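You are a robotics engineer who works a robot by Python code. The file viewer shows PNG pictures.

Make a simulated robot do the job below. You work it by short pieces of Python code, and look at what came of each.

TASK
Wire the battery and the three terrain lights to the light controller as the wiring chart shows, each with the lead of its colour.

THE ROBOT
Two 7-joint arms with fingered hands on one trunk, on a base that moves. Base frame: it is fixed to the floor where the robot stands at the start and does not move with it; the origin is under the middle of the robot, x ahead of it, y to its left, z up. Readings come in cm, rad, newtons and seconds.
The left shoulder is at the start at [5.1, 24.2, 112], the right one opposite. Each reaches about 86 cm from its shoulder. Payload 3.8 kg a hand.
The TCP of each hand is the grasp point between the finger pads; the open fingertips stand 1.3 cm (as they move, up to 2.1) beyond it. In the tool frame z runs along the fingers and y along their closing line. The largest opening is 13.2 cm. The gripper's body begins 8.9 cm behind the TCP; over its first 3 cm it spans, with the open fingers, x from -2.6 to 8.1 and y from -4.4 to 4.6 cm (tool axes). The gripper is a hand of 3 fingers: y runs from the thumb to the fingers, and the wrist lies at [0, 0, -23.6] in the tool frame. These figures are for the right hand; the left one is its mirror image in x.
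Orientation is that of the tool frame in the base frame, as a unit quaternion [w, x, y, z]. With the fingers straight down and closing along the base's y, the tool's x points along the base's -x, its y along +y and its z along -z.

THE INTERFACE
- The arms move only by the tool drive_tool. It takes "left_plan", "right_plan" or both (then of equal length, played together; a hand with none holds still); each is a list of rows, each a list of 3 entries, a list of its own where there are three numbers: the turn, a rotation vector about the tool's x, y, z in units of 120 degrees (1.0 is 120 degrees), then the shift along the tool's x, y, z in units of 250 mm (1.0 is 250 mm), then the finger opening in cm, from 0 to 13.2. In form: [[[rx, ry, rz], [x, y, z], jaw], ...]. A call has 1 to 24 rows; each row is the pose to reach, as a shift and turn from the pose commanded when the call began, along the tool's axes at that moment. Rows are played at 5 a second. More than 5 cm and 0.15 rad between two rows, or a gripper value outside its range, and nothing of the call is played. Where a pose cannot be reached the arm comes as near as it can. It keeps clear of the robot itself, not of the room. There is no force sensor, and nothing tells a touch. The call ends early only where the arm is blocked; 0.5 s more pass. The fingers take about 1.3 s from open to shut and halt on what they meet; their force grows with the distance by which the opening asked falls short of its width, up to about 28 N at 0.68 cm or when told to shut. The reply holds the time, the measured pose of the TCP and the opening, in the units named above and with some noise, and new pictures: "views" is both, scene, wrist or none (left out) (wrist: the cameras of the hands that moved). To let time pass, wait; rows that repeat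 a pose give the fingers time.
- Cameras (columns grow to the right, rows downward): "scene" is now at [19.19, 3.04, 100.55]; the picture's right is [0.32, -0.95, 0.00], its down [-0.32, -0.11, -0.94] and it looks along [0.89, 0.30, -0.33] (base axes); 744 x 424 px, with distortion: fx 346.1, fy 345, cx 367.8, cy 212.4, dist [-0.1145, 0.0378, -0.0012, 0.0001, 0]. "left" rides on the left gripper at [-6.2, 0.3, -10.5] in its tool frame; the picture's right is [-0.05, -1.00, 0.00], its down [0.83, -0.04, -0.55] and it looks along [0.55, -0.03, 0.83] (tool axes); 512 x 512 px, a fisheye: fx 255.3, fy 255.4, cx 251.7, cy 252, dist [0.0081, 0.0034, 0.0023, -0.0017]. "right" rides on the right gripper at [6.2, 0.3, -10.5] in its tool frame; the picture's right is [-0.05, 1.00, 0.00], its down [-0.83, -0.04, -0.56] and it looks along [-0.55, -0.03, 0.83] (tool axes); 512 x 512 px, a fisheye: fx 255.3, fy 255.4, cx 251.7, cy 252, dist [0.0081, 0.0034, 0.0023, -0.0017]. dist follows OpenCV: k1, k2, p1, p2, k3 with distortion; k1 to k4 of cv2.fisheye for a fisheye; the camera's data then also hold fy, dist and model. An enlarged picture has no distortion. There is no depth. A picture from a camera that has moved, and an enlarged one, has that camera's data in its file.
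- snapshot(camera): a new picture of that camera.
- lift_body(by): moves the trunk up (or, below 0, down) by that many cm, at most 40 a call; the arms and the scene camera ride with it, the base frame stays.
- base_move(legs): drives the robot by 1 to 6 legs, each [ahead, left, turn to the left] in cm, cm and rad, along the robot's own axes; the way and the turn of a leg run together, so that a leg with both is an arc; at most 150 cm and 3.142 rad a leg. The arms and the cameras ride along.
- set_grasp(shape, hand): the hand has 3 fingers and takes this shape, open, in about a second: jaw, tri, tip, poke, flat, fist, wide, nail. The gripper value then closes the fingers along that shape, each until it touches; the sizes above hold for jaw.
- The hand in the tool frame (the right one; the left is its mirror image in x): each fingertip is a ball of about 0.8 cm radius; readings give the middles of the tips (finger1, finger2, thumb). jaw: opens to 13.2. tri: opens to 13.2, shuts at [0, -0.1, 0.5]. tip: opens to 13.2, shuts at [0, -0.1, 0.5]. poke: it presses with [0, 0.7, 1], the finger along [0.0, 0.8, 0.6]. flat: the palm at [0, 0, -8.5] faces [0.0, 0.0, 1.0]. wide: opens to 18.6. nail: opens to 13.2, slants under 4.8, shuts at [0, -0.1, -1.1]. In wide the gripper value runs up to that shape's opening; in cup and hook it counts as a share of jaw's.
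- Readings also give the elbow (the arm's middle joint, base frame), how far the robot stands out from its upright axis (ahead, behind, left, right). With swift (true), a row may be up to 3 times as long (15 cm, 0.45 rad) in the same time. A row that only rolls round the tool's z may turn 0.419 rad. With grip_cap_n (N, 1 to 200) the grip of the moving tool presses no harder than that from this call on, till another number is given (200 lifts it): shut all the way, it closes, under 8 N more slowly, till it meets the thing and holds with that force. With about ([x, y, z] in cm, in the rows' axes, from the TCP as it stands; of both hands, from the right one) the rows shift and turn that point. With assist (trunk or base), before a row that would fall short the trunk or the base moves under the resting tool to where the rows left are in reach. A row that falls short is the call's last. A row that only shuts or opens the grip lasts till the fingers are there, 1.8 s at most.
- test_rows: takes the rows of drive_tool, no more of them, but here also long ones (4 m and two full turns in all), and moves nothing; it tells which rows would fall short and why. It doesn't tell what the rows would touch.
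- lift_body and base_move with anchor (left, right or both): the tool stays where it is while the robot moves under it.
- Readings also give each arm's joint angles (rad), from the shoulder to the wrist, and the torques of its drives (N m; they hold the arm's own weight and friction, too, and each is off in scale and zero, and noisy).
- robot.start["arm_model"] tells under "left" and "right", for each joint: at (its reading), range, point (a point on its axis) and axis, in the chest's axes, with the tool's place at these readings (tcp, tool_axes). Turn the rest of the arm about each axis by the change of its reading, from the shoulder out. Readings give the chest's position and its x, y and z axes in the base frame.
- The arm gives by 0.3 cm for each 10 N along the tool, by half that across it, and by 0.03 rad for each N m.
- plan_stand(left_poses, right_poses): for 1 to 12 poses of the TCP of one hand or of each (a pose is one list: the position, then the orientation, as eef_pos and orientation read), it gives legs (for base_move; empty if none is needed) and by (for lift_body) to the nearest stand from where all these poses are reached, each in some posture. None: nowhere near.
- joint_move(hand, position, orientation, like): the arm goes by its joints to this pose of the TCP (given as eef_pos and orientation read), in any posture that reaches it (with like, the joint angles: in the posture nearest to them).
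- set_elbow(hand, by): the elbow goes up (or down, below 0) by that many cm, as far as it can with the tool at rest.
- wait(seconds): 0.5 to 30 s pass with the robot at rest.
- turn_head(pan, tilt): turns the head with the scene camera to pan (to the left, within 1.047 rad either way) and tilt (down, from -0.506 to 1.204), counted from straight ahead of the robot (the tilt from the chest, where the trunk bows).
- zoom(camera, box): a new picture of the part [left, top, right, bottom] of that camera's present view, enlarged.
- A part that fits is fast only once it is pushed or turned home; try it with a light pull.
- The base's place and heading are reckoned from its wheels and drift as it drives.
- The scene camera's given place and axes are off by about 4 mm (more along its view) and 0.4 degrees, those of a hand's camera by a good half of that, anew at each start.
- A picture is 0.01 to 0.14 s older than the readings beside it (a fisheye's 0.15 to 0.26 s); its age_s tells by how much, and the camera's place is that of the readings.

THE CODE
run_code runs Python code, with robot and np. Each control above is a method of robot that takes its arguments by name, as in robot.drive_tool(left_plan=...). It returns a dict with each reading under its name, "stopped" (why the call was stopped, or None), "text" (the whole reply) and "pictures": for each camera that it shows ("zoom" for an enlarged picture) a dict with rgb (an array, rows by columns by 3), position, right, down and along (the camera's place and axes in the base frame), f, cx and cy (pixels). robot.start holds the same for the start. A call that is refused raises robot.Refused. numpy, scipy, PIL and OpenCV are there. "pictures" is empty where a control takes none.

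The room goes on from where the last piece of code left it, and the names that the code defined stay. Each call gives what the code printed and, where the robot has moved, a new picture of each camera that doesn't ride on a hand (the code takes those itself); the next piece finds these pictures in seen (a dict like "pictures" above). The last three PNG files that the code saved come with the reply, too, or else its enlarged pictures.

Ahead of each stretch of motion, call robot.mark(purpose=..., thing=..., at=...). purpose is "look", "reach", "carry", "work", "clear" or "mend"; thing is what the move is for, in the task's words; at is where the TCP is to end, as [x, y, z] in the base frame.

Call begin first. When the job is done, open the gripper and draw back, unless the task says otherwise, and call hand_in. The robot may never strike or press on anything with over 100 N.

Request:
begin()

```text
The code runs in /workdir/runs/start0.
time: 0.0
left_eef_pos: [27.17, 34.52, 110.03]
left_orientation: [0.0, -0.001, 1.0, 0.0]
left_finger_gap: 13.2
left_shape: jaw
left_fingertips: [[-1.19, 7.46, 0.48], [1.22, 7.38, 0.5], [0.04, -7.5, 0.37]]
left_joint angles: [0.431, 1.759, 0.686, 2.232, -0.923, 2.011, -0.578]
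left_joint torques: [4.02, 10.14, 4.42, -2.88, -0.14, 0.04, -0.1]
left_elbow: [10.66, 55.17, 119.34]
right_eef_pos: [30.5, 0.06, 113.35]
right_orientation: [0.0, 0.001, 1.0, 0.0]
right_finger_gap: 13.19
right_shape: jaw
right_fingertips: [[1.28, 7.42, 0.51], [-1.13, 7.34, 0.53], [0.04, -7.51, 0.45]]
right_joint angles: [2.168, 0.667, -0.859, 1.932, 2.072, -1.915, 0.335]
right_joint torques: [13.29, 4.05, 5.52, -2.09, 0.02, -0.06, 0.03]
right_elbow: [37.25, -26.39, 125.56]
trunk travel left (down, up): [-42.5, 5.7]
robot x, y, heading: [0.02, -0.19, 0.003]
stands out: [44.2, 28.0, 62.1, 33.6]
chest position: [2.38, 0.1, 112.83]
chest axes: [[0.9391, 0.0, -0.3436], [0.0, 1.0, 0.0], [0.3436, 0.0, 0.9391]]
head pan, tilt: [0.328, 0.34]
at 0 s; pictures: scene
```

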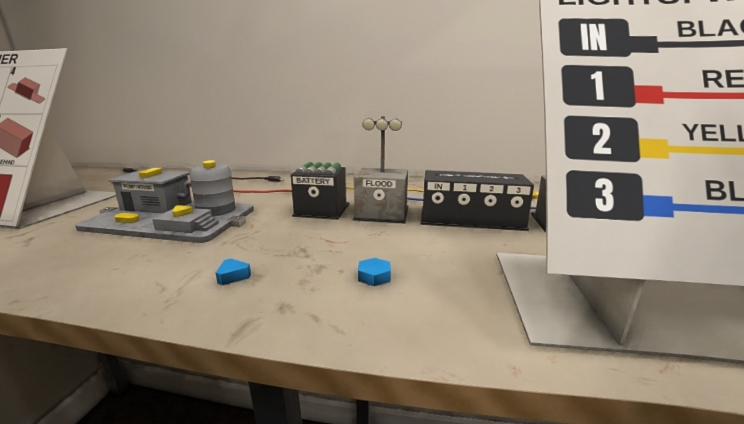

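```python
import numpy as np, json
from PIL import Image
s=robot.start
print(s.keys())
for k,v in s.items():
    if k not in('pictures','text'): print(k, v)
for k,v in s['pictures'].items():
    print(k,{a:(b if a!='rgb' else b.shape) for a,b in v.items()})
def save(p,name): Image.fromarray(p['rgb']).save(name)
for c in ['left','right']:
    r=robot.snapshot(camera=c)
    p=r['pictures'][c]; save(p,c+'.png'); print({a:(b if a!='rgb' else b.shape) for a,b in p.items()})
```

```text
dict_keys(['stopped', 'text', 'time', 'left_eef_pos', 'left_orientation', 'left_finger_gap', 'left_shape', 'left_fingertips', 'left_joint angles', 'left_joint torques', 'left_elbow', 'right_eef_pos', 'right_orientation', 'right_finger_gap', 'right_shape', 'right_fingertips', 'right_joint angles', 'right_joint torques', 'right_elbow', 'trunk travel left (down, up)', 'robot x, y, heading', 'stands out', 'chest position', 'chest axes', 'head pan, tilt', 'pictures', 'arm_model'])
stopped None
time 0.0
left_eef_pos [27.17, 34.52, 110.03]
left_orientation [0.0, -0.001, 1.0, 0.0]
left_finger_gap 13.2
left_shape jaw
left_fingertips [[-1.19, 7.46, 0.48], [1.22, 7.38, 0.5], [0.04, -7.5, 0.37]]
left_joint angles [0.431, 1.759, 0.686, 2.232, -0.923, 2.011, -0.578]
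left_joint torques [4.02, 10.14, 4.42, -2.88, -0.14, 0.04, -0.1]
left_elbow [10.66, 55.17, 119.34]
right_eef_pos [30.5, 0.06, 113.35]
right_orientation [0.0, 0.001, 1.0, 0.0]
right_finger_gap 13.19
right_shape jaw
right_fingertips [[1.28, 7.42, 0.51], [-1.13, 7.34, 0.53], [0.04, -7.51, 0.45]]
right_joint angles [2.168, 0.667, -0.859, 1.932, 2.072, -1.915, 0.335]
right_joint torques [13.29, 4.05, 5.52, -2.09, 0.02, -0.06, 0.03]
right_elbow [37.25, -26.39, 125.56]
trunk travel left (down, up) [-42.5, 5.7]
robot x, y, heading [0.02, -0.19, 0.003]
stands out [44.2, 28.0, 62.1, 33.6]
chest position [2.38, 0.1, 112.83]
chest axes [[0.9391, 0.0, -0.3436], [0.0, 1.0, 0.0], [0.3436, 0.0, 0.9391]]
head pan, tilt [0.328, 0.34]
arm_model {'left': {'at': [0.43127, 1.75929, 0.68504, 2.23228, -0.92398, 2.00992, -0.5784], 'range': [[-1.15192, 2.96706], [-0.40143, 2.56563], [-2.56563, 2.56563], [0.03491, 2.51327], [-2.86234, 2.86234], [-2.00713, 2.00713], [-3.00197, 3.00197]], 'point': [[2.0, 17.39, 0.0], [2.85, 24.24, 0.18], [3.3, 33.71, 2.09], [5.65, 55.22, 9.13], [9.6, 49.94, 16.6], [16.06, 34.62, 28.14], [17.96, 34.62, 22.97]], 'axis': [[0.0, -0.9553, -0.2955], [0.9085, -0.1235, 0.3993], [-0.0465, -0.9793, -0.1972], [0.8965, 0.0462, -0.4407], [-0.3192, 0.7572, -0.5699], [0.7856, 0.5478, 0.2879], [-0.3441, 0.0001, 0.9389]], 'slides': [False, False, False, False, False, False, False], 'tcp': [24.2, 34.61, 5.95], 'tool_axes': [[-0.9389, -0.0012, -0.3441], [-0.0011, 1.0, -0.0005], [0.3441, -0.0001, -0.9389]]}, 'right': {'at': [2.16735, 0.66706, -0.8587, 1.93173, 2.07223, -1.91393, 0.33423], 'range': [[-1.15192, 2.96706], [-0.40143, 2.56563], [-2.56563, 2.56563], [0.03491, 2.51327], [-2.86234, 2.86234], [-2.00713, 2.00713], [-3.00197, 3.00197]], 'point': [[2.0, -17.39, 0.0], [3.69, -23.35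, 3.04], [11.16, -25.17, 8.91], [28.16, -26.8, 23.95], [26.29, -17.93, 28.11], [18.07, 0.07, 32.35], [19.96, 0.07, 27.19]], 'axis': [[0.0, -0.9553, 0.2955], [0.5618, -0.2445, -0.7903], [0.7722, -0.1878, 0.607], [-0.6192, -0.4365, 0.6527], [-0.4058, 0.8895, 0.2099], [0.8871, 0.3282, 0.3246], [0.3436, 0.0001, -0.9391]], 'slides': [False, False, False, False, False, False, False], 'tcp': [26.19, 0.07, 10.16], 'tool_axes': [[-0.9391, 0.0, -0.3436], [-0.0001, 1.0, 0.0], [0.3436, 0.0001, -0.9391]]}}
scene {'position': array([ 19.19,   3.04, 100.55]), 'right': array([ 0.3225, -0.9466,  0.    ]), 'down': array([-0.316 , -0.1076, -0.9426]), 'along': array([ 0.8923,  0.304 , -0.3338]), 'f': 346.1, 'cx': 367.8, 'cy': 212.4, 'fy': 345.0, 'dist': array([-1.145e-01,  3.780e-02, -1.200e-03,  1.000e-04,  0.000e+00]), 'model': 'radial', 'age_s': 0.038, 'rgb': (424, 744, 3)}
right {'position': array([ 24.48,   0.22, 123.76]), 'right': array([ 5.240e-02,  9.987e-01, -9.000e-04]), 'down': array([ 0.8304, -0.043 ,  0.5555]), 'along': array([ 0.5547, -0.0299, -0.8315]), 'f': 255.3, 'cx': 251.7, 'cy': 252.0, 'fy': 255.4, 'dist': array([ 0.0081,  0.0034,  0.0023, -0.0017]), 'model': 'fisheye', 'age_s': 0.209, 'rgb': (512, 512, 3)}
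left {'position': array([ 33.3 ,  34.92, 120.38]), 'right': array([ 0.0542, -0.9985,  0.0016]), 'down': array([-0.8311, -0.0442,  0.5544]), 'along': array([-0.5535, -0.0314, -0.8322]), 'f': 255.3, 'cx': 251.7, 'cy': 252.0, 'fy': 255.4, 'dist': array([ 0.0081,  0.0034,  0.0023, -0.0017]), 'model': 'fisheye', 'age_s': 0.233, 'rgb': (512, 512, 3)}
{'position': array([ 33.3 ,  34.92, 120.38]), 'right': array([ 0.0542, -0.9985,  0.0016]), 'down': array([-0.8311, -0.0442,  0.5544]), 'along': array([-0.5535, -0.0314, -0.8322]), 'f': 255.3, 'cx': 251.7, 'cy': 252.0, 'fy': 255.4, 'dist': array([ 0.0081,  0.0034,  0.0023, -0.0017]), 'model': 'fisheye', 'age_s': 0.233, 'rgb': (512, 512, 3)}
{'position': array([ 24.48,   0.22, 123.76]), 'right': array([ 5.240e-02,  9.987e-01, -9.000e-04]), 'down': array([ 0.8304, -0.043 ,  0.5555]), 'along': array([ 0.5547, -0.0299, -0.8315]), 'f': 255.3, 'cx': 251.7, 'cy': 252.0, 'fy': 255.4, 'dist': array([ 0.0081,  0.0034,  0.0023, -0.0017]), 'model': 'fisheye', 'age_s': 0.209, 'rgb': (512, 512, 3)}
at 0 s; pictures: left.png, right.png
```

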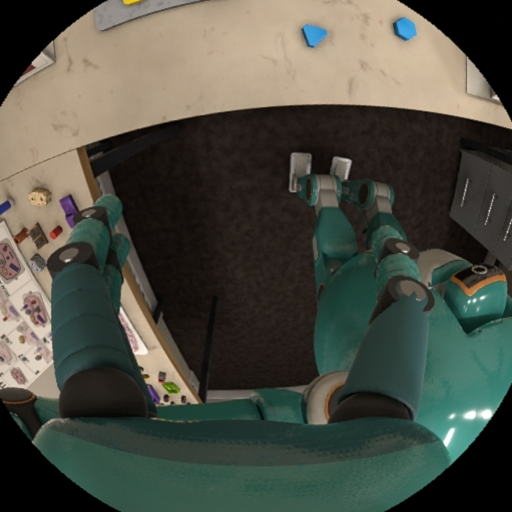

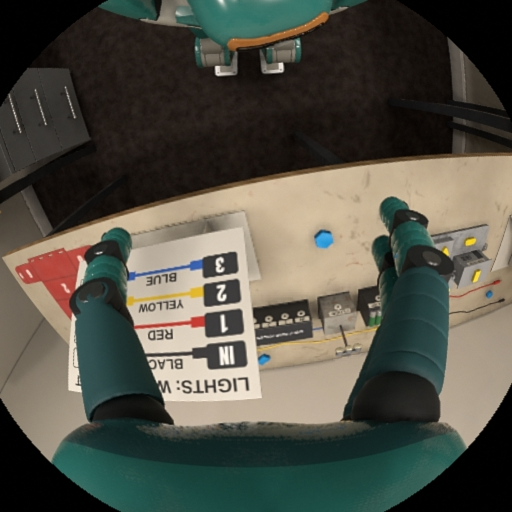

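```python
def Z(cam,box,name=None):
    r=robot.zoom(camera=cam,box=box); p=r['pictures']['zoom']
    if name: save(p,name)
    return p
p=Z('scene',[270,100,560,270],'a.png'); print({a:(b if a!='rgb' else b.shape) for a,b in p.items()})
p=Z('scene',[60,120,320,270],'b.png')
robot.mark(purpose='look',thing='wiring chart',at=[30.5,0.06,113.35])
r=robot.turn_head(pan=-0.3,tilt=0.2); print(r['text'])
```

```text
{'position': array([ 19.19,   3.04, 100.55]), 'right': array([ 0.3225, -0.9466,  0.    ]), 'down': array([-0.316 , -0.1076, -0.9426]), 'along': array([ 0.8923,  0.304 , -0.3338]), 'f': 824.1, 'cx': 251.6, 'cy': 280.0, 'age_s': 0.038, 'rgb': (423, 744, 3)}
time: 1.4
left_eef_pos: [27.17, 34.51, 110.04]
left_orientation: [0.0, -0.001, 1.0, 0.0]
left_finger_gap: 13.2
left_shape: jaw
left_fingertips: [[-1.19, 7.46, 0.48], [1.22, 7.38, 0.5], [0.04, -7.5, 0.37]]
left_joint angles: [0.431, 1.759, 0.686, 2.232, -0.923, 2.011, -0.578]
left_joint torques: [3.96, 10.23, 3.66, -2.67, -0.12, 0.01, -0.1]
left_elbow: [10.66, 55.17, 119.34]
right_eef_pos: [30.5, 0.06, 113.35]
right_orientation: [0.0, 0.001, 1.0, 0.0]
right_finger_gap: 13.19
right_shape: jaw
right_fingertips: [[1.28, 7.42, 0.51], [-1.13, 7.34, 0.53], [0.04, -7.51, 0.45]]
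right_joint angles: [2.168, 0.667, -0.859, 1.932, 2.072, -1.915, 0.335]
right_joint torques: [13.23, 3.94, 5.52, -2.09, 0.02, -0.05, 0.02]
right_elbow: [37.25, -26.39, 125.56]
trunk travel left (down, up): [-42.5, 5.7]
robot x, y, heading: [0.02, -0.19, 0.003]
stands out: [44.2, 28.0, 62.1, 33.6]
chest position: [2.38, 0.1, 112.83]
chest axes: [[0.9391, 0.0, -0.3436], [0.0, 1.0, 0.0], [0.3436, 0.0, 0.9391]]
head pan, tilt: [-0.3, 0.201]
at 1 s; pictures: scene, a.png, b.png
```

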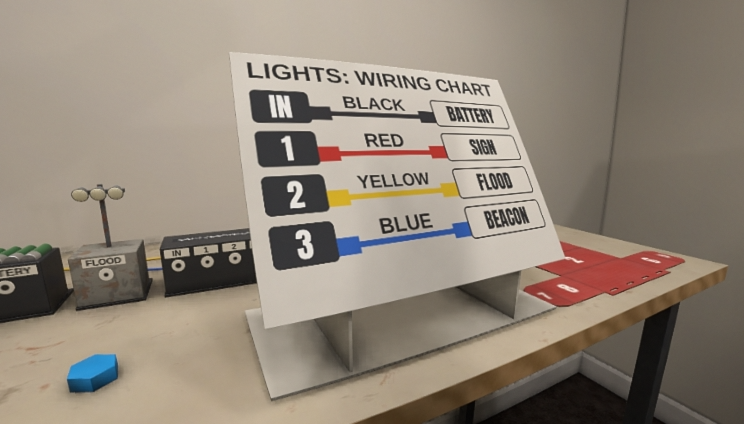

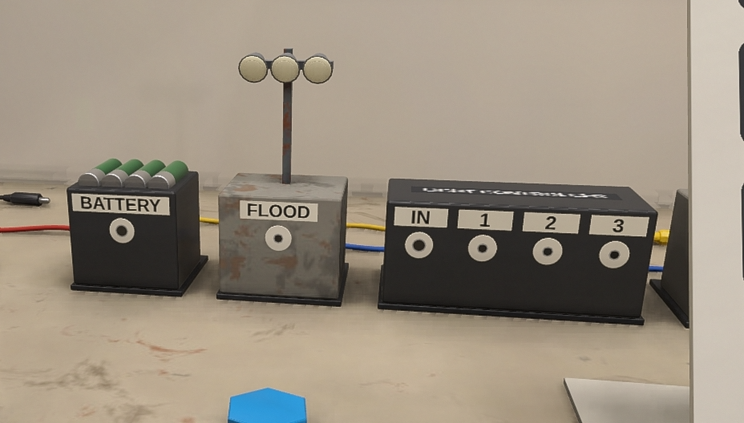

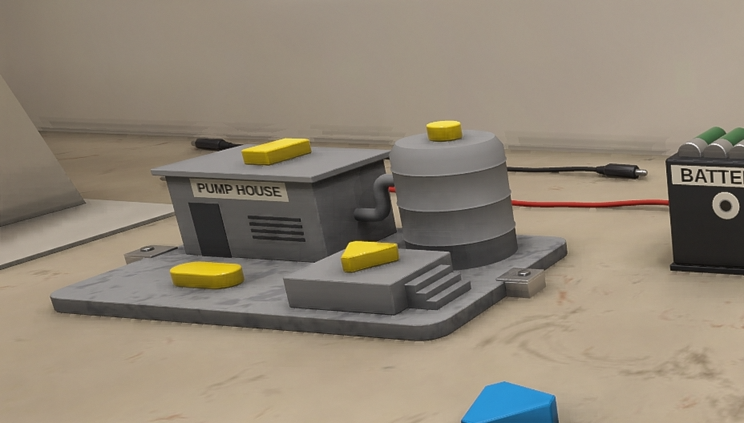

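```python
P0=robot.start['pictures']['scene']; P1=r['pictures']['scene']
PR0=robot.snapshot(camera='right')['pictures']['right']; PL0=robot.snapshot(camera='left')['pictures']['left']
p=Z('right',[220,260,400,400],'a.png'); za=p
p=Z('right',[380,180,512,360],'b.png'); zb=p
p=Z('right',[0,180,280,420],'c.png'); zc=p
```

```text
at 1 s; pictures: a.png, b.png, c.png
```

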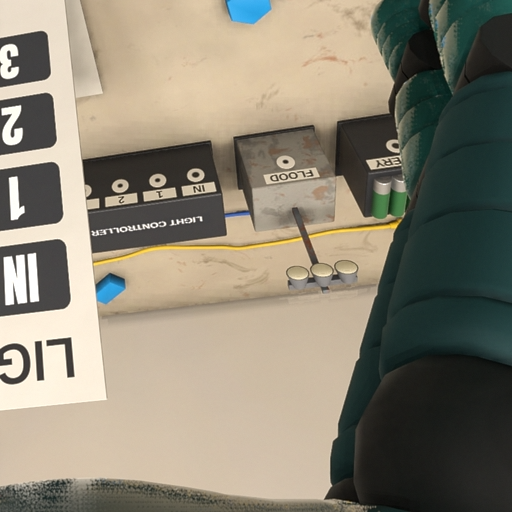

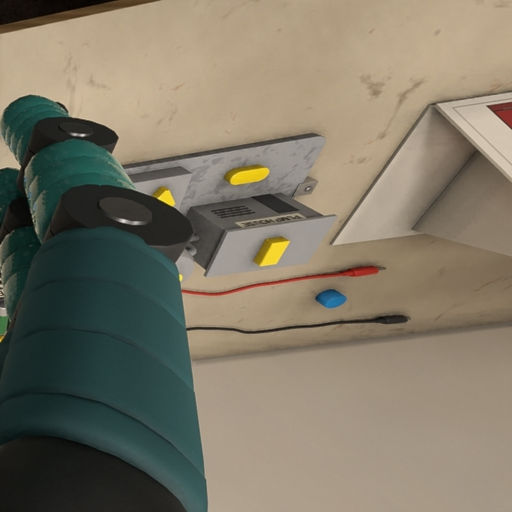

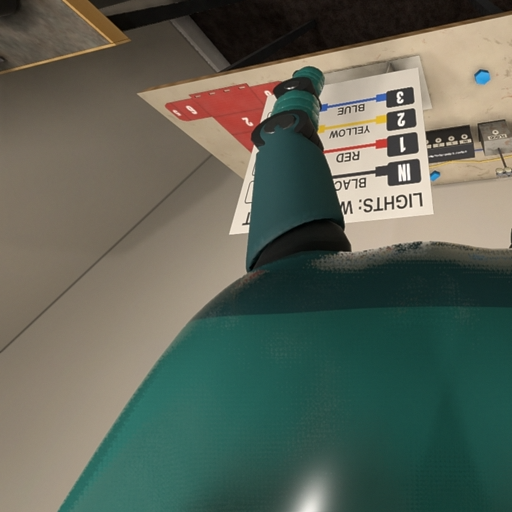

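```python
import cv2
from scipy.spatial.transform import Rotation as Rot
def ray(p,u,v):
    f=p['f']; fy=p.get('fy',f)
    K=np.array([[f,0,p['cx']],[0,fy,p['cy']],[0,0,1.]])
    pt=np.array([[[u,v]]],float)
    m=p.get('model')
    if m=='fisheye':
        x=(u-p['cx'])/f; y=(v-p['cy'])/fy; td=np.hypot(x,y); k=p['dist']; t=td
        for i in range(20):
            t=t-(t*(1+k[0]*t**2+k[1]*t**4+k[2]*t**6+k[3]*t**8)-td)/(1+3*k[0]*t**2+5*k[1]*t**4+7*k[2]*t**6+9*k[3]*t**8)
        s=np.sin(t)/max(td,1e-9); c=np.array([x*s,y*s,np.cos(t)])
    elif m=='radial':
        q=cv2.undistortPointsIter(pt,K,np.array(p['dist']),None,None,(3,100,1e-9))[0,0]; c=np.array([q[0],q[1],1])
    else:
        c=np.array([(u-p['cx'])/f,(v-p['cy'])/fy,1])
    d=c[0]*np.array(p['right'])+c[1]*np.array(p['down'])+c[2]*np.array(p['along'])
    return np.array(p['position'],float),d/np.linalg.norm(d)
def proj(p,X):
    d=np.array(X,float)-p['position']; c=np.array([d@p['right'],d@p['down'],d@p['along']])
    f=p['f']; fy=p.get('fy',f); m=p.get('model')
    if m=='fisheye':
        r=np.hypot(c[0],c[1]); t=np.arctan2(r,c[2]); k=p['dist']; td=t*(1+k[0]*t**2+k[1]*t**4+k[2]*t**6+k[3]*t**8)
        x,y=c[0]/r*td,c[1]/r*td
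    else:
        x,y=c[0]/c[2],c[1]/c[2]
        if m=='radial':
            k1,k2,p1,p2,k3=p['dist']; r2=x*x+y*y; s=1+k1*r2+k2*r2**2+k3*r2**3
            x,y=x*s+2*p1*x*y+p2*(r2+2*x*x), y*s+p1*(r2+2*y*y)+2*p2*x*y
    return np.array([f*x+p['cx'],fy*y+p['cy']])
def tri(*obs):
    A=np.zeros((3,3));b=np.zeros(3);rs=[]
    for p,u,v in obs:
        o,d=ray(p,u,v); M=np.eye(3)-np.outer(d,d); A+=M;b+=M@o; rs.append((o,M))
    X=np.linalg.solve(A,b)
    return X.round(2),[round(float(np.linalg.norm(M@(X-o))),2) for o,M in rs]
def onz(p,u,v,z):
    o,d=ray(p,u,v); return (o+d*(z-o[2])/d[2]).round(2)
# first zoom of scene at start (values printed earlier)
zs0=dict(position=P0['position'],right=P0['right'],down=P0['down'],along=P0['along'],f=824.1,cx=251.6,cy=280.0)
print('IN',tri((zs0,419,245),(za,196.5,175)))
print('1',tri((zs0,482,248),(za,157.5,180.5)))
print('2',tri((zs0,547,251),(za,120,186)))
print('flood',tri((zs0,277.5,238),(za,286,162)))
print('bat',tri((zs0,122,231),(za,395,145)))
print('lamp',tri((zs0,285,68),(za,321.5,271)))
print('ctl base',tri((zs0,377,309),(za,212,141)))
print('flood base',tri((zs0,217,299),(za,315,125)),tri((zs0,341,305),(za,234,137)))
print('hex',tri((P0,374,265),(PR0,323,240),(PL0,404,27)))
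print('chart TL',tri((P1,230,52),(PR0,261,398)))
print('chart BL',tri((P1,266,328),(PR0,242,228),(P0,548,273)))
print('chart base FL',tri((P1,272,399),(PR0,246,212),(P0,531,344)))
print('chart base BL',tri((P1,246,311),(PR0,259,279),(P0,497,253)))
print('chart TR',tri((P1,499,80),(PR0,68,390)))
```

```text
IN (array([66.17,  8.79, 86.36]), [0.13, 0.13])
1 (array([66.74,  5.2 , 86.35]), [0.08, 0.08])
2 (array([67.3 ,  1.64, 86.37]), [0.09, 0.09])
flood (array([64.89, 17.01, 86.34]), [0.05, 0.05])
bat (array([63.2 , 26.55, 86.34]), [0.01, 0.01])
lamp (array([66.94, 17.27, 96.14]), [0.03, 0.03])
ctl base (array([66.13, 11.05, 82.05]), [0.13, 0.13])
flood base (array([64.46, 20.92, 82.09]), [0.14, 0.14]) (array([65.46, 13.13, 82.29]), [0.11, 0.11])
hex (array([49.66, 12.82, 82.96]), [0.39, 0.29, 0.46])
chart TL (array([ 55.17,  -0.31, 110.38]), [0.06, 0.06])
chart BL (array([43.46, -2.35, 88.37]), [0.03, 0.02, 0.04])
chart base FL (array([43.74, -2.16, 81.73]), [0.11, 0.31, 0.21])
chart base BL (array([59.14,  0.09, 82.22]), [0.05, 0.18, 0.15])
chart TR (array([ 60.46, -33.95, 110.36]), [0.32, 0.32])
at 1 s; pictures: none, as the robot has not moved
```

```python
robot.mark(purpose='look',thing='leads',at=[30.5,0.06,113.35])
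r=robot.turn_head(pan=0.75,tilt=0.4); P2=r['pictures']['scene']
print('red L',onz(zb,363,271,82.5),'black L',onz(zb,390,319,82.5),'blue tok',onz(zb,331,298,82.5))
print('table edge',[onz(PR0,u,v,82) for u,v in [(2,258),(250,183),(400,160),(505,153)]])
print('table edge L',[onz(PL0,u,v,82) for u,v in [(80,148),(250,108),(400,107),(500,127)]])
print('wall',onz(za,110,317,82),onz(za,370,290,82),onz(zb,200,360,82),onz(zb,500,323,82))
print('yellow',[onz(za,u,v,82.2) for u,v in [(95,261),(200,246),(260,246),(395,226)]])
print('blue',onz(za,235,215,82.2),'tok',onz(za,110,289,82.5))
print('side table',[onz(PL0,u,v,82) for u,v in [(85,150),(110,230),(200,400)]])
print('feet',onz(PL0,300,155,0),onz(PL0,342,158,0))
```

```text
red L [67.68 76.92 82.5 ] black L [77.7 87.7 82.5] blue tok [72.76 76.2  82.5 ]
table edge [array([ 50.62, -76.03,  82.  ]), array([38.24, -0.83, 82.  ]), array([33.72, 26.6 , 82.  ]), array([28.43, 57.34, 82.  ])]
table edge L [array([27.37, 63.68, 82.  ]), array([32.31, 35.04, 82.  ]), array([36.19, 11.8 , 82.  ]), array([ 39.96, -13.86,  82.  ])]
wall [97.38  0.24 82.  ] [92.97 32.8  82.  ] [86.91 65.97 82.  ] [ 80.1  105.64  82.  ]
yellow [array([84.99, -1.25, 82.2 ]), array([82.76, 11.  , 82.2 ]), array([83.12, 17.94, 82.2 ]), array([80.27, 32.64, 82.2 ])]
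blue [77.44 14.52 82.2 ] tok [90.3   0.39 82.5 ]
side table [array([26.91, 62.65, 82.  ]), array([11.34, 60.53, 82.  ]), array([-58.74,  48.97,  82.  ])]
feet [ 9.68 10.47  0.  ] [ 10.71 -10.73   0.  ]
at 3 s; pictures: scene
```

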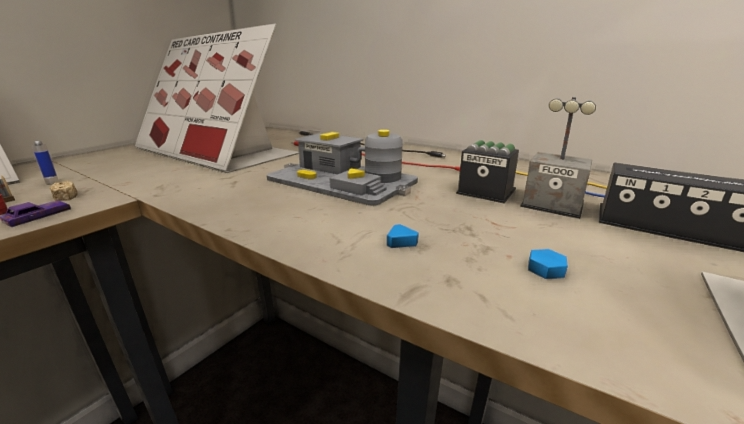

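```python
TH=0.161
Rt=np.array([[np.cos(TH),-np.sin(TH),0],[np.sin(TH),np.cos(TH),0],[0,0,1]])
T=lambda X:(Rt.T@np.array(X,float)).round(2)   # base -> table
B=lambda U:Rt@np.array(U,float)                # table -> base
z1=Z('scene',[400,135,480,180],'a.png')
z2=Z('scene',[560,165,680,235],'b.png')
z3=Z('scene',[260,110,350,160],'c.png')
print(z1['f'],z2['f'],z3['f'])
```

```text
3144.1 1857.6 2792.7
at 3 s; pictures: a.png, b.png, c.png
```

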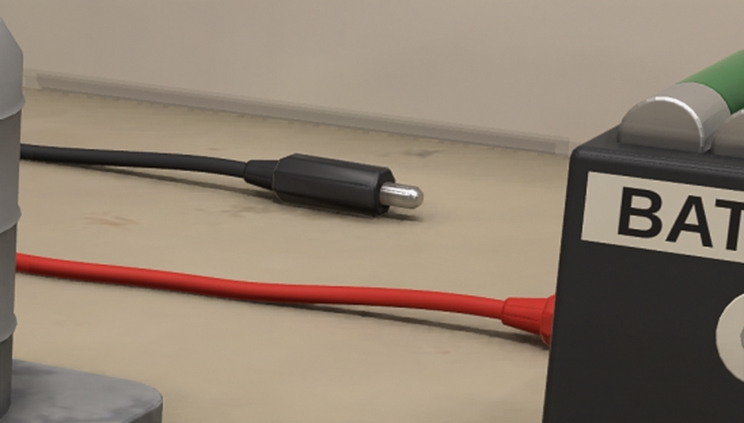

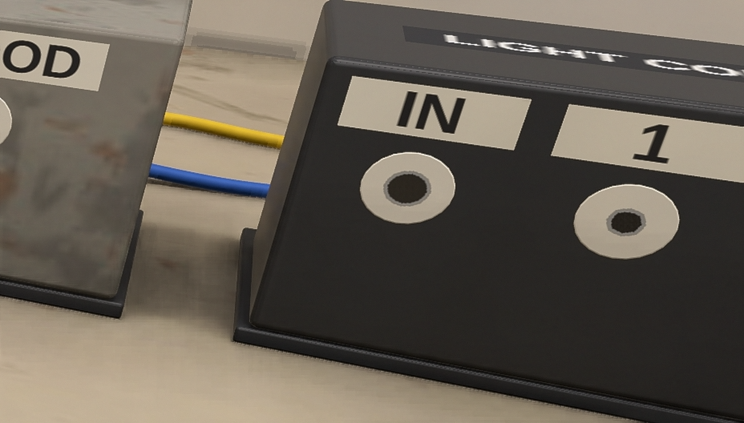

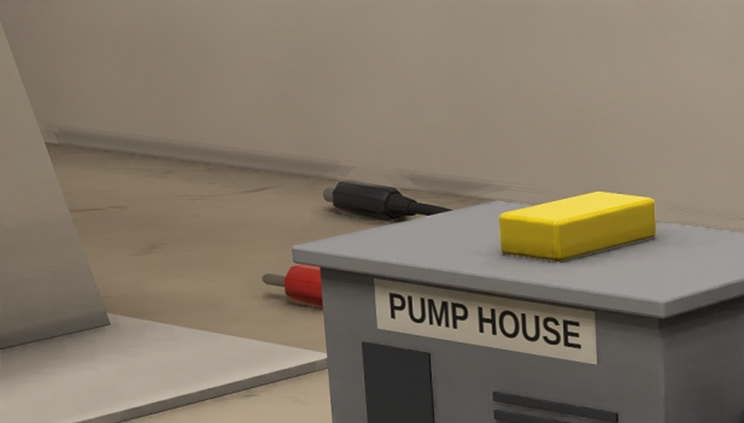

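```python
def onu(p,u,v,U):
    o,d=ray(p,u,v); o=Rt.T@o; d=Rt.T@d; return (o+d*(U-o[0])/d[0]).round(2)
print('black R: tip',T(onz(z1,424,198,82.6)),'shoulder',T(onz(z1,385,192,82.6)),'rear',T(onz(z1,280,178,82.6)),'relief end',T(onz(z1,246,172,82.6)))
D=np.linalg.norm(onz(z1,330,185,82.6)-z1['position']); print(D,'dia',50*D/3144/1.02,'pin',22*D/3144/1.02)
print('red R rear',T(onz(z1,548,319,82.6)),'relief',T(onz(z1,503,310,82.6)))
print('black L', T(tri((z3,324,194),(zb,411,318))[0]),tri((z3,324,194),(zb,411,318))[1], T(tri((z3,400,205),(zb,379,320))[0]))
print('red L tip', T(tri((z3,262,279),(zb,386,268))[0]),tri((z3,262,279),(zb,386,268))[1])
for n,(u,v) in dict(IN=(407,188),INtop=(408,153),INhole_t=(407,172),INhole_b=(407,204),one=(626,222),one_t=(626,211),one_b=(626,233),topL=(333,60),botL=(252,325)).items(): print(n,onu(z2,u,v,66.7))
print('ctl top back',T(onz(z2,327,2,89.1)))
print('yellow R plug',T(onz(zs0,662,237,82.6)),'blue',T(onz(zs0,655,268,82.2)),'next box',T(onz(zs0,690,327,82)),T(onz(zs0,650,287,82)))
print('ctl right',onu(zs0,657,210,66.7), 'flood top',onu(zs0,218,197,66.7),onu(zs0,343,201,66.7),'bat',onu(zs0,67,186,66.7),onu(zs0,180,192,66.7))
print('lamps',onu(zs0,238,68,68.8),onu(zs0,334,68,68.8),onu(zs0,288,48,69.5))
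print('card stand', [T(onz(P2,u,v,82)) for u,v in [(228,171),(298,152),(133,146)]], T(onz(zb,332,243,82)),T(onz(zb,430,105,82)))
print('card top', onu(P2,276,24,60))
print('pump plate',[T(onz(P2,u,v,82)) for u,v in [(267,180),(376,205),(417,185)]])
print('tokens',T(onz(P2,402,234,83)),T(onz(P2,547,258,83)))
for zz in [0,20,40]: print('leg',zz,T(onz(P2,420,424,zz)))
```

```text
black R: tip [87.8  29.85 82.6 ] shoulder [87.85 30.85 82.6 ] rear [87.81 33.51 82.6 ] relief end [87.94 34.46 82.6 ]
77.49656121403065 dia 1.2082859541677684 pin 0.531645819833818
red R rear [79.27 23.78 82.6 ] relief [79.41 24.79 82.6 ]
black L [90.6  76.16 82.84] [0.09, 0.09] [89.96 71.84 82.94]
red L tip [78.83 67.27 82.74] [0.03, 0.03]
IN [66.7  -2.   86.37]
INtop [66.7  -1.83 87.13]
INhole_t [66.7  -1.92 86.72]
INhole_b [66.7  -2.09 86.03]
one [66.7  -5.63 86.36]
one_t [66.7  -5.56 86.59]
one_b [66.7  -5.69 86.14]
topL [66.7  -0.09 88.91]
botL [ 6.670e+01 -7.000e-02  8.267e+01]
ctl top back [ 7.174e+01 -3.000e-02  8.910e+01]
yellow R plug [ 84.36 -20.95  82.6 ] blue [ 77.67 -18.7   82.2 ] next box [ 67.26 -17.82  82.  ] [ 74.09 -17.45  82.  ]
ctl right [ 66.7  -14.78  89.01] flood top [66.7   9.96 88.74] [66.7   2.48 88.8 ] bat [66.7  19.46 89.04] [66.7  12.29 88.95]
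lamps [68.8   9.08 96.09] [68.8   3.41 96.18] [69.5   6.2  97.22]
card stand [array([55.69, 61.03, 82.  ]), array([74.67, 60.81, 82.  ]), array([ 56.82, 106.06,  82.  ])] [73.41 59.36 82.  ] [54.6  59.78 82.  ]
card top [ 60.    49.04 107.1 ]
pump plate [array([55.9 , 49.99, 82.  ]), array([56.39, 27.77, 82.  ]), array([67.78, 26.94, 82.  ])]
tokens [48.49 19.37 83.  ] [51.62  4.75 83.  ]
leg 0 [83.93 28.16  0.  ]
leg 20 [70.73 23.23 20.  ]
leg 40 [57.53 18.31 40.  ]
at 3 s; pictures: none, as the robot has not moved
```

```python
def quat(R):
    q=Rot.from_matrix(R).as_quat(); return [float(q[3]),float(q[0]),float(q[1]),float(q[2])]
def qR(q): return Rot.from_quat([q[1],q[2],q[3],q[0]]).as_matrix()
def handR(hand,yaw,pitch=0.,roll=0.):
    # table frame; yaw: heading of the side opposite the camera (plug tip), 0=+u. pitch>0: fingers lean toward that heading
    a=np.array([np.cos(yaw),np.sin(yaw),0]); z=np.array([0,0,-1.])
    a2=a*np.cos(pitch)-z*np.sin(pitch); z2=z*np.cos(pitch)+a*np.sin(pitch)
    x=-a2 if hand=='right' else a2
    R=np.column_stack([x,np.cross(z2,x),z2])
    return Rot.from_rotvec(a*roll).as_matrix()@R
def pose(hand,U,yaw,pitch=0,roll=0): return [float(c) for c in B(U)]+quat(Rt@handR(hand,yaw,pitch,roll))
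for nm,L,R_ in [('blackR',[pose('left',[88,28,83],-np.pi/2)],None),('blackL',[pose('left',[90,72,83],np.pi/2)],None),('sock',None,[pose('right',[64,-31,86.4],0)]),
   ('both',[pose('left',[88,28,83],-np.pi/2),pose('left',[64,16,86.4],0)],[pose('right',[64,-31,86.4],0),pose('right',[79,-35,83],-np.pi/2)])]:
    kw={}
    if L: kw['left_poses']=L
    if R_: kw['right_poses']=R_
    try: print(nm,robot.plan_stand(**kw)['text'])
    except Exception as e: print(nm,'ERR',e)
```

```text
blackR legs: [[22.5, -7.5, 0.0], [0.0, 0.0, -0.524]]
by: -10.0
blackL legs: None
by: None
sock legs: [[15.0, 0.0, 0.0]]
by: 0.0
both legs: [[22.5, -7.5, 0.0]]
by: -10.0
at 3 s; pictures: scene
```

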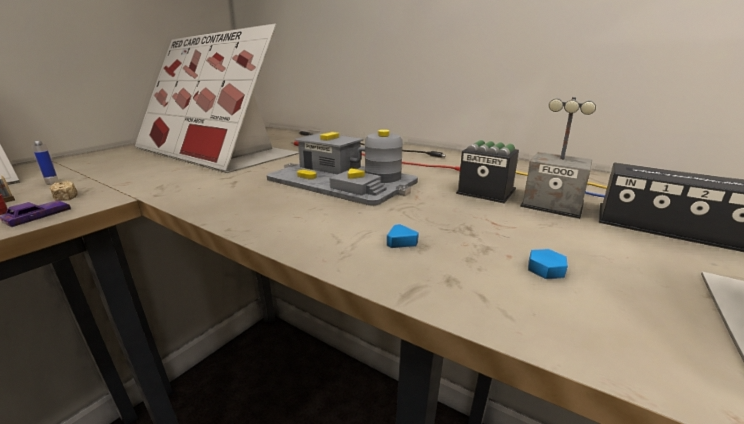

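```python
print(P0['position'],P1['position'],P2['position'])
zl=Z('left',[270,130,512,440],'a.png'); zr=Z('right',[130,0,370,140],'b.png')
PL0b=robot.snapshot(camera='left')['pictures']['left']
```

```text
[ 19.19   3.04 100.55] [ 19.28  -2.79 101.86] [ 17.13   6.38 100.  ]
at 3 s; pictures: a.png, b.png
```

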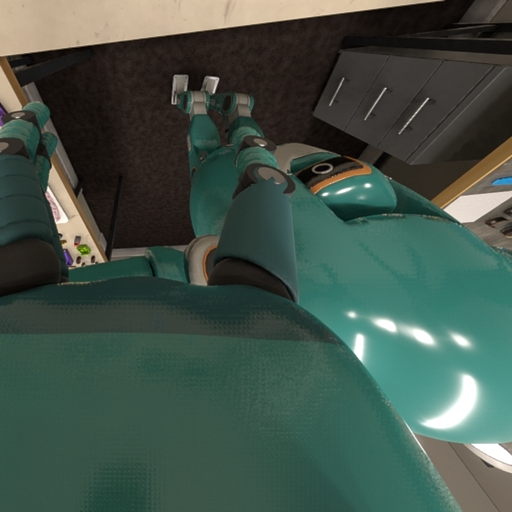

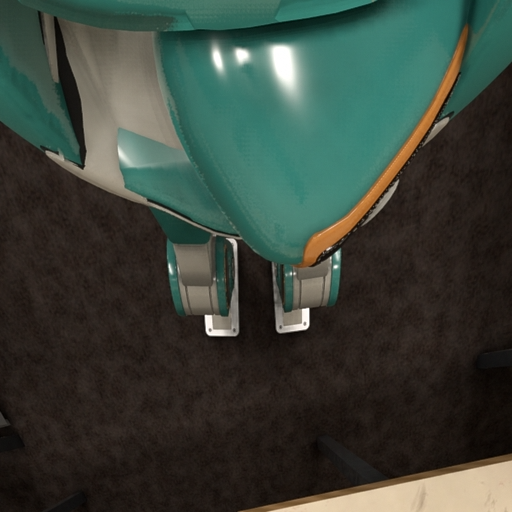

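```python
AM=robot.start['arm_model']
def rodr(a,t):
    K=np.array([[0,-a[2],a[1]],[a[2],0,-a[0]],[-a[1],a[0],0]]); return np.eye(3)+np.sin(t)*K+(1-np.cos(t))*K@K
ARM={h:dict(at=np.array(m['at']),rng=np.array(m['range']),pt=np.array(m['point']),ax=np.array([np.array(a)/np.linalg.norm(a) for a in m['axis']]),tcp=np.array(m['tcp']),R=np.array(m['tool_axes']).T) for h,m in AM.items()}
def fk(h,q):
    m=ARM[h]; R=np.eye(3); t=np.zeros(3); pts=[];axs=[]
    for i in range(7):
        p=R@m['pt'][i]+t; a=R@m['ax'][i]; pts.append(p); axs.append(a)
        Q=rodr(a,q[i]-m['at'][i]); R=Q@R; t=Q@(t-p)+p
    return R@m['tcp']+t,R@m['R'],np.array(pts),np.array(axs)
s=robot.start
Cp0=np.array(s['chest position']); CR0=np.array(s['chest axes']).T
for h in ['left','right']:
    p,R,pts,_=fk(h,s[h+'_joint angles']); print(h,(CR0@p+Cp0).round(2),(CR0@R).round(2).tolist(),(pts@CR0.T+Cp0).round(1).tolist())
def chest(ub,vb,hd,Cp=np.array([2.36,0.29,112.83]),CR=CR0):
    Rz=rodr(np.array([0,0,1.]),hd); return np.array([ub,vb,0])+Rz@Cp,Rz@CR
def ik(h,C,U,Rg,q0,elb=None,it=60):
    cp,cR=C; pt=cR.T@(np.array(U,float)-cp); Rr=cR.T@Rg; q=np.array(q0,float); rg=ARM[h]['rng']
    for k in range(it):
        p,R,pts,ax=fk(h,q); e=np.r_[(pt-p)/30,Rot.from_matrix(Rr@R.T).as_rotvec()]
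        if np.linalg.norm(e)<2e-4: break
        J=np.r_[np.cross(ax,p-pts).T/30,ax.T]
        free=np.ones(7,bool)
        for _ in range(3):
            Jf=J*free; dq=Jf.T@np.linalg.solve(Jf@Jf.T+0.002*np.eye(6),e)
            bad=((q>=rg[:,1]-0.031)&(dq>0))|((q<=rg[:,0]+0.031)&(dq<0))
            if not bad.any(): break
            free&=~bad
        n=np.abs(dq).max(); q=np.clip(q+dq*min(1,0.5/max(n,1e-9)),rg[:,0]+0.03,rg[:,1]-0.03)
    return q,np.linalg.norm(e)
def spheres(h,C,q):
    cp,cR=C; p,R,pts,_=fk(h,q); pts=pts@cR.T+cp; p=cR@p+cp; R=cR@R; S=[]
    for t in np.linspace(0,1,9): S.append((*(pts[1]*(1-t)+pts[3]*t),5.5))
    for t in np.linspace(0,1,9): S.append((*(pts[3]*(1-t)+pts[5]*t),5.0-0.7*t))
    sx=1 if h=='right' else -1
    for c,r_ in [((0,0,-20),4.3),((0,0,-16),4.5),((0,0,-12),4.5),((5.7*sx,0,-11),2.8),((4*sx,0,-14),3)]: S.append((*(p+R@np.array(c,float)),r_))
    return np.array(S),pts
def drect(P,o,e1,e2):
    o,e1,e2=map(lambda a:np.array(a,float),(o,e1,e2)); d=P-o
    a=np.clip(d@e1/(e1@e1),0,1); b=np.clip(d@e2/(e2@e2),0,1)
    return np.linalg.norm(d-a[:,None]*e1-b[:,None]*e2,axis=1)
def clear(S):
    P=S[:,:3]; r_=S[:,3]
    o={'chart':drect(P,[42.5,-9.1,88.4],[11.9,0,22],[0,-34.2,0]),'card':drect(P,[55,60,82],[15,0,28],[0,46,0]),'mast':drect(P,[69,3.4,89],[0,0,8.3],[0,5.8,0]),'wall':96.5-P[:,0]}
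    return {k:round(float((v-r_).min()),1) for k,v in o.items()}
rng=np.random.default_rng(0)
def sols(h,C,U,Rg,n=40):
    out=[]; rg=ARM[h]['rng']
    for i in range(n):
        q,e=ik(h,C,U,Rg,rng.uniform(rg[:,0],rg[:,1]))
        if e<1e-3:
            S,pts=spheres(h,C,q); c=clear(S); out.append((min(c.values()),q.round(2),pts[3].round(0),c))
    return sorted(out,key=lambda a:-a[0])
C=chest(22,0,0)
for nm,h,U,yaw in [('blueL','left',[78.5,5.5,83],np.pi/2),('blueR','right',[78,-37,83],-np.pi/2),('yelL','left',[84,21,83],np.pi/2),('yelR','right',[84.4,-22,83],-np.pi/2),('s3','left',[64,-12.75,86.4],0),('far','right',[64,-31,86.4],0),('s2','right',[64,-9.15,86.4],0)]:
    o=sols(h,C,U,handR(h,yaw)); print(nm,len(o))
    for a in o[:4]: print('   ',a)
```

```text
left [ 27.13  34.72 110.12] [[-1.0, -0.0, -0.0], [-0.0, 1.0, -0.0], [0.0, -0.0, -1.0]] [[4.3, 17.5, 112.1], [5.1, 24.3, 112.0], [6.2, 33.8, 113.7], [10.8, 55.3, 119.5], [17.1, 50.0, 125.1], [27.1, 34.7, 133.8], [27.1, 34.7, 128.2]]
right [ 30.47   0.15 113.38] [[-1.0, 0.0, 0.0], [0.0, 1.0, -0.0], [-0.0, -0.0, -1.0]] [[4.3, -17.3, 112.1], [6.9, -23.2, 114.4], [15.9, -25.1, 117.4], [37.0, -26.7, 125.7], [36.7, -17.8, 130.2], [30.4, 0.2, 137.0], [30.5, 0.2, 131.5]]
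blueL 10
    (5.0, array([ 1.67,  0.6 , -1.21,  1.27, -1.73,  1.53, -2.13]), array([ 60.,  29., 108.]), {'chart': 23.9, 'card': 26.2, 'mast': 5.0, 'wall': 13.5})
    (5.0, array([ 1.78,  0.63, -1.42,  1.28, -1.57,  1.4 , -2.11]), array([ 61.,  29., 112.]), {'chart': 23.8, 'card': 26.7, 'mast': 5.0, 'wall': 13.5})
    (5.0, array([ 1.64,  0.59, -1.16,  1.27,  1.37, -1.56,  1.01]), array([ 60.,  29., 107.]), {'chart': 23.9, 'card': 26.2, 'mast': 5.0, 'wall': 13.5})
    (5.0, array([ 1.92,  0.63, -1.66,  1.28,  1.76, -1.25,  1.01]), array([ 61.,  28., 115.]), {'chart': 23.7, 'card': 28.1, 'mast': 5.0, 'wall': 13.5})
blueR 24
    (6.1, array([ 2.19,  1.12, -2.44,  1.38, -0.87,  0.88, -2.89]), array([ 54., -41., 124.]), {'chart': 6.1, 'card': 86.0, 'mast': 33.0, 'wall': 14.0})
    (5.2, array([ 2.13,  1.17, -2.32,  1.38, -0.98,  0.93, -2.83]), array([ 54., -42., 123.]), {'chart': 5.2, 'card': 86.0, 'mast': 33.0, 'wall': 14.0})
    (5.2, array([ 2.13,  1.17, -2.32,  1.38,  2.17, -0.93,  0.31]), array([ 54., -42., 123.]), {'chart': 5.2, 'card': 86.0, 'mast': 33.0, 'wall': 14.0})
    (5.0, array([ 2.12,  1.18, -2.29,  1.38,  2.15, -0.94,  0.32]), array([ 53., -42., 123.]), {'chart': 5.0, 'card': 86.0, 'mast': 33.0, 'wall': 14.0})
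yelL 23
    (8.0, array([ 1.32,  0.52, -0.36,  1.11,  0.74, -1.9 ,  0.44]), array([57., 31., 99.]), {'chart': 32.3, 'card': 23.8, 'mast': 13.1, 'wall': 8.0})
    (8.0, array([ 1.39,  0.66, -0.64,  1.11, -2.12,  1.77, -2.59]), array([ 58.,  34., 102.]), {'chart': 33.5, 'card': 21.4, 'mast': 13.4, 'wall': 8.0})
    (8.0, array([ 2.18,  0.69, -2.42,  1.11, -0.65,  0.94, -2.75]), array([ 60.,  29., 122.]), {'chart': 32.2, 'card': 29.3, 'mast': 13.4, 'wall': 8.0})
    (8.0, array([ 2.15, -0.08,  2.35,  1.12, -1.85, -1.22, -0.51]), array([ 58.,  10., 116.]), {'chart': 14.3, 'card': 37.3, 'mast': 10.8, 'wall': 8.0})
yelR 21
    (3.0, array([ 2.06,  0.8 , -2.16,  1.1 , -0.92,  1.05, -2.67]), array([ 60., -32., 120.]), {'chart': 3.0, 'card': 76.1, 'mast': 22.2, 'wall': 7.6})
    (2.6, array([ 2.04,  0.81, -2.09,  1.1 ,  2.16, -1.08,  0.49]), array([ 59., -33., 119.]), {'chart': 2.6, 'card': 76.1, 'mast': 22.2, 'wall': 7.6})
    (2.5, array([ 2.03,  0.81, -2.09,  1.1 , -0.99,  1.08, -2.65]), array([ 59., -33., 119.]), {'chart': 2.5, 'card': 76.1, 'mast': 22.2, 'wall': 7.6})
    (2.0, array([ 2.  ,  0.83, -2.01,  1.1 , -1.06,  1.11, -2.62]), array([ 59., -33., 118.]), {'chart': 2.0, 'card': 76.1, 'mast': 22.2, 'wall': 7.6})
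s3 11
    (4.8, array([ 1.9 ,  0.27, -1.35,  1.42,  1.53, -1.5 , -0.02]), array([ 61.,  17., 112.]), {'chart': 4.8, 'card': 38.7, 'mast': 10.8, 'wall': 28.0})
    (4.7, array([ 1.68,  0.18, -1.06,  1.42,  1.25, -1.77, -0.07]), array([ 59.,  16., 105.]), {'chart': 4.7, 'card': 38.6, 'mast': 7.7, 'wall': 28.0})
    (4.6, array([ 2.28,  0.26, -1.84,  1.42,  2.02, -1.08, -0.11]), array([ 58.,  14., 123.]), {'chart': 4.6, 'card': 43.6, 'mast': 12.4, 'wall': 28.0})
    (4.6, array([ 1.64,  0.16, -1.02,  1.42,  1.2 , -1.81, -0.08]), array([ 59.,  16., 104.]), {'chart': 4.6, 'card': 38.8, 'mast': 7.3, 'wall': 28.0})
far 23
    (3.7, array([ 2.49, -0.02,  2.54,  2.08,  1.4 ,  0.97,  0.26]), array([ 55.,  -8., 126.]), {'chart': 3.7, 'card': 65.8, 'mast': 27.5, 'wall': 28.0})
    (2.6, array([ 2.37, -0.17,  2.36,  2.08,  1.52,  1.17,  0.23]), array([ 55.,  -5., 121.]), {'chart': 2.6, 'card': 62.2, 'mast': 23.7, 'wall': 28.0})
    (2.4, array([ 2.49,  1.38, -2.53,  2.08,  1.82, -0.85, -0.74]), array([ 46., -46., 129.]), {'chart': 2.4, 'card': 86.1, 'mast': 30.3, 'wall': 28.0})
    (2.3, array([ 2.48,  1.4 , -2.51,  2.08, -1.33,  0.86,  2.41]), array([ 46., -46., 129.]), {'chart': 2.3, 'card': 86.1, 'mast': 30.3, 'wall': 28.0})
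s2 10
    (4.4, array([ 2.64,  0.58, -2.53,  2.  , -0.79,  0.5 ,  2.61]), array([ 54., -22., 135.]), {'chart': 4.4, 'card': 64.7, 'mast': 9.1, 'wall': 28.0})
    (4.3, array([ 2.29,  0.88, -2.04,  2.02, -1.33,  0.94,  2.97]), array([ 57., -33., 127.]), {'chart': 4.3, 'card': 64.7, 'mast': 9.1, 'wall': 28.0})
    (-3.9, array([ 1.37,  0.78, -0.88,  2.01,  1.32, -1.85, -0.17]), array([ 56., -37., 103.]), {'chart': -3.9, 'card': 64.7, 'mast': 9.1, 'wall': 28.0})
    (-4.0, array([ 1.38,  0.79, -0.9 ,  2.01,  1.33, -1.82, -0.17]), array([ 56., -37., 103.]), {'chart': -4.0, 'card': 64.7, 'mast': 9.1, 'wall': 28.0})
at 3 s; pictures: none, as the robot has not moved
```

```python
for nm,(u,v),zs in [('belly',(240,237),[80,90,95]),('head',(295,264),[100,105]),('knee',(200,315),[30,45,55]),('foot',(222,336),[0])]:
    print(nm,[onz(zr,u,v,z) for z in zs])
print('kneeL',tri((zr,310,290),(zl,198,103)),tri((zr,200,295),(zl,238,103)))
print('leg foot',T(onz(zr,330,440,0)),T(onz(zr,485,358,0)))
z=Z('left',[300,170,512,330],'a.png')
for U in [[92,10,83],[96,10,83],[100,10,83],[104,10,83]]:
    print(U,robot.plan_stand(left_poses=[pose('left',U,np.pi/2)])['text'].replace('\n',' '))
```

```text
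belly [array([12.76, -1.12, 80.  ]), array([15.44, -0.82, 90.  ]), array([16.78, -0.66, 95.  ])]
head [array([ 19.23,   2.29, 100.  ]), array([ 20.34,   1.85, 105.  ])]
knee [array([ 10.64, -12.51,  30.  ]), array([ 12.85, -10.48,  45.  ]), array([14.33, -9.12, 55.  ])]
foot [array([ 11.27, -10.75,   0.  ])]
kneeL (array([ 9.74,  9.92, 47.63]), [1.31, 1.31]) (array([ 8.93, -9.98, 43.39]), [0.96, 0.96])
leg foot [44.4  16.57  0.  ] [31.66 65.45  0.  ]
[92, 10, 83] legs: [[30.0, -15.0, 0.0], [0.0, 0.0, -0.524]] by: 0.0
[96, 10, 83] legs: [[30.0, -15.0, 0.0], [0.0, 0.0, -0.524]] by: 0.0
[100, 10, 83] legs: [[30.0, -15.0, 0.0], [0.0, 0.0, -0.524]] by: 0.0
[104, 10, 83] legs: None by: None
at 3 s; pictures: scene, a.png
```

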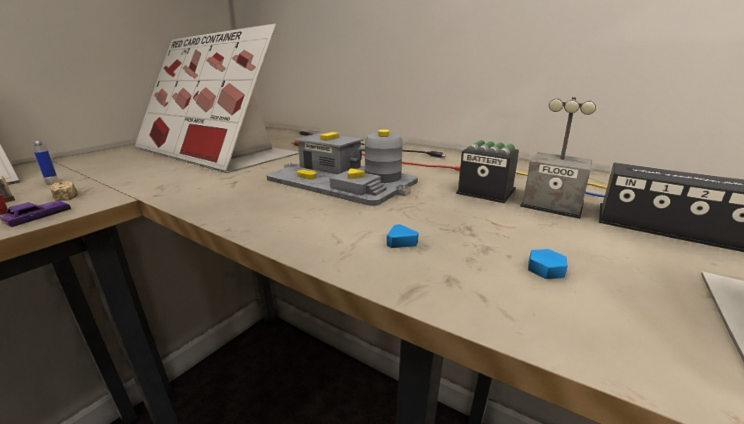

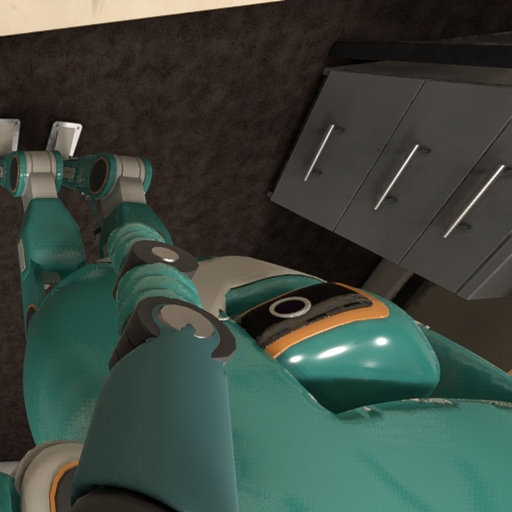

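```python
robot.mark(purpose='reach',thing='blue lead',at=list(B([78,-37,83])))
r=robot.set_grasp(shape='nail',hand='right')
r=robot.set_grasp(shape='nail',hand='left'); print(r['text'])
for c in ['left','right']:
    p=robot.snapshot(camera=c)['pictures'][c]; save(p,c+'.png')
```

```text
time: 4.9
left_eef_pos: [27.17, 34.51, 110.04]
left_orientation: [0.0, -0.001, 1.0, 0.0]
left_finger_gap: 13.2
left_shape: nail
left_fingertips: [[-1.19, 7.46, 0.48], [1.22, 7.38, 0.5], [0.04, -7.5, 0.37]]
left_joint angles: [0.431, 1.759, 0.686, 2.232, -0.923, 2.011, -0.578]
left_joint torques: [4.22, 10.55, 3.87, -2.8, -0.12, 0.01, -0.14]
left_elbow: [10.66, 55.17, 119.34]
right_eef_pos: [30.5, 0.06, 113.35]
right_orientation: [0.0, 0.001, 1.0, 0.0]
right_finger_gap: 13.19
right_shape: nail
right_fingertips: [[1.28, 7.42, 0.51], [-1.13, 7.34, 0.53], [0.04, -7.51, 0.45]]
right_joint angles: [2.168, 0.667, -0.859, 1.932, 2.072, -1.915, 0.335]
right_joint torques: [13.3, 4.05, 5.55, -2.08, 0.01, -0.05, 0.03]
right_elbow: [37.25, -26.39, 125.56]
trunk travel left (down, up): [-42.5, 5.7]
robot x, y, heading: [0.02, -0.19, 0.003]
stands out: [44.2, 28.0, 62.1, 33.6]
chest position: [2.38, 0.1, 112.83]
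chest axes: [[0.9391, 0.0, -0.3436], [0.0, 1.0, 0.0], [0.3436, 0.0, 0.9391]]
head pan, tilt: [0.749, 0.398]
at 5 s; pictures: scene, left.png, right.png
```

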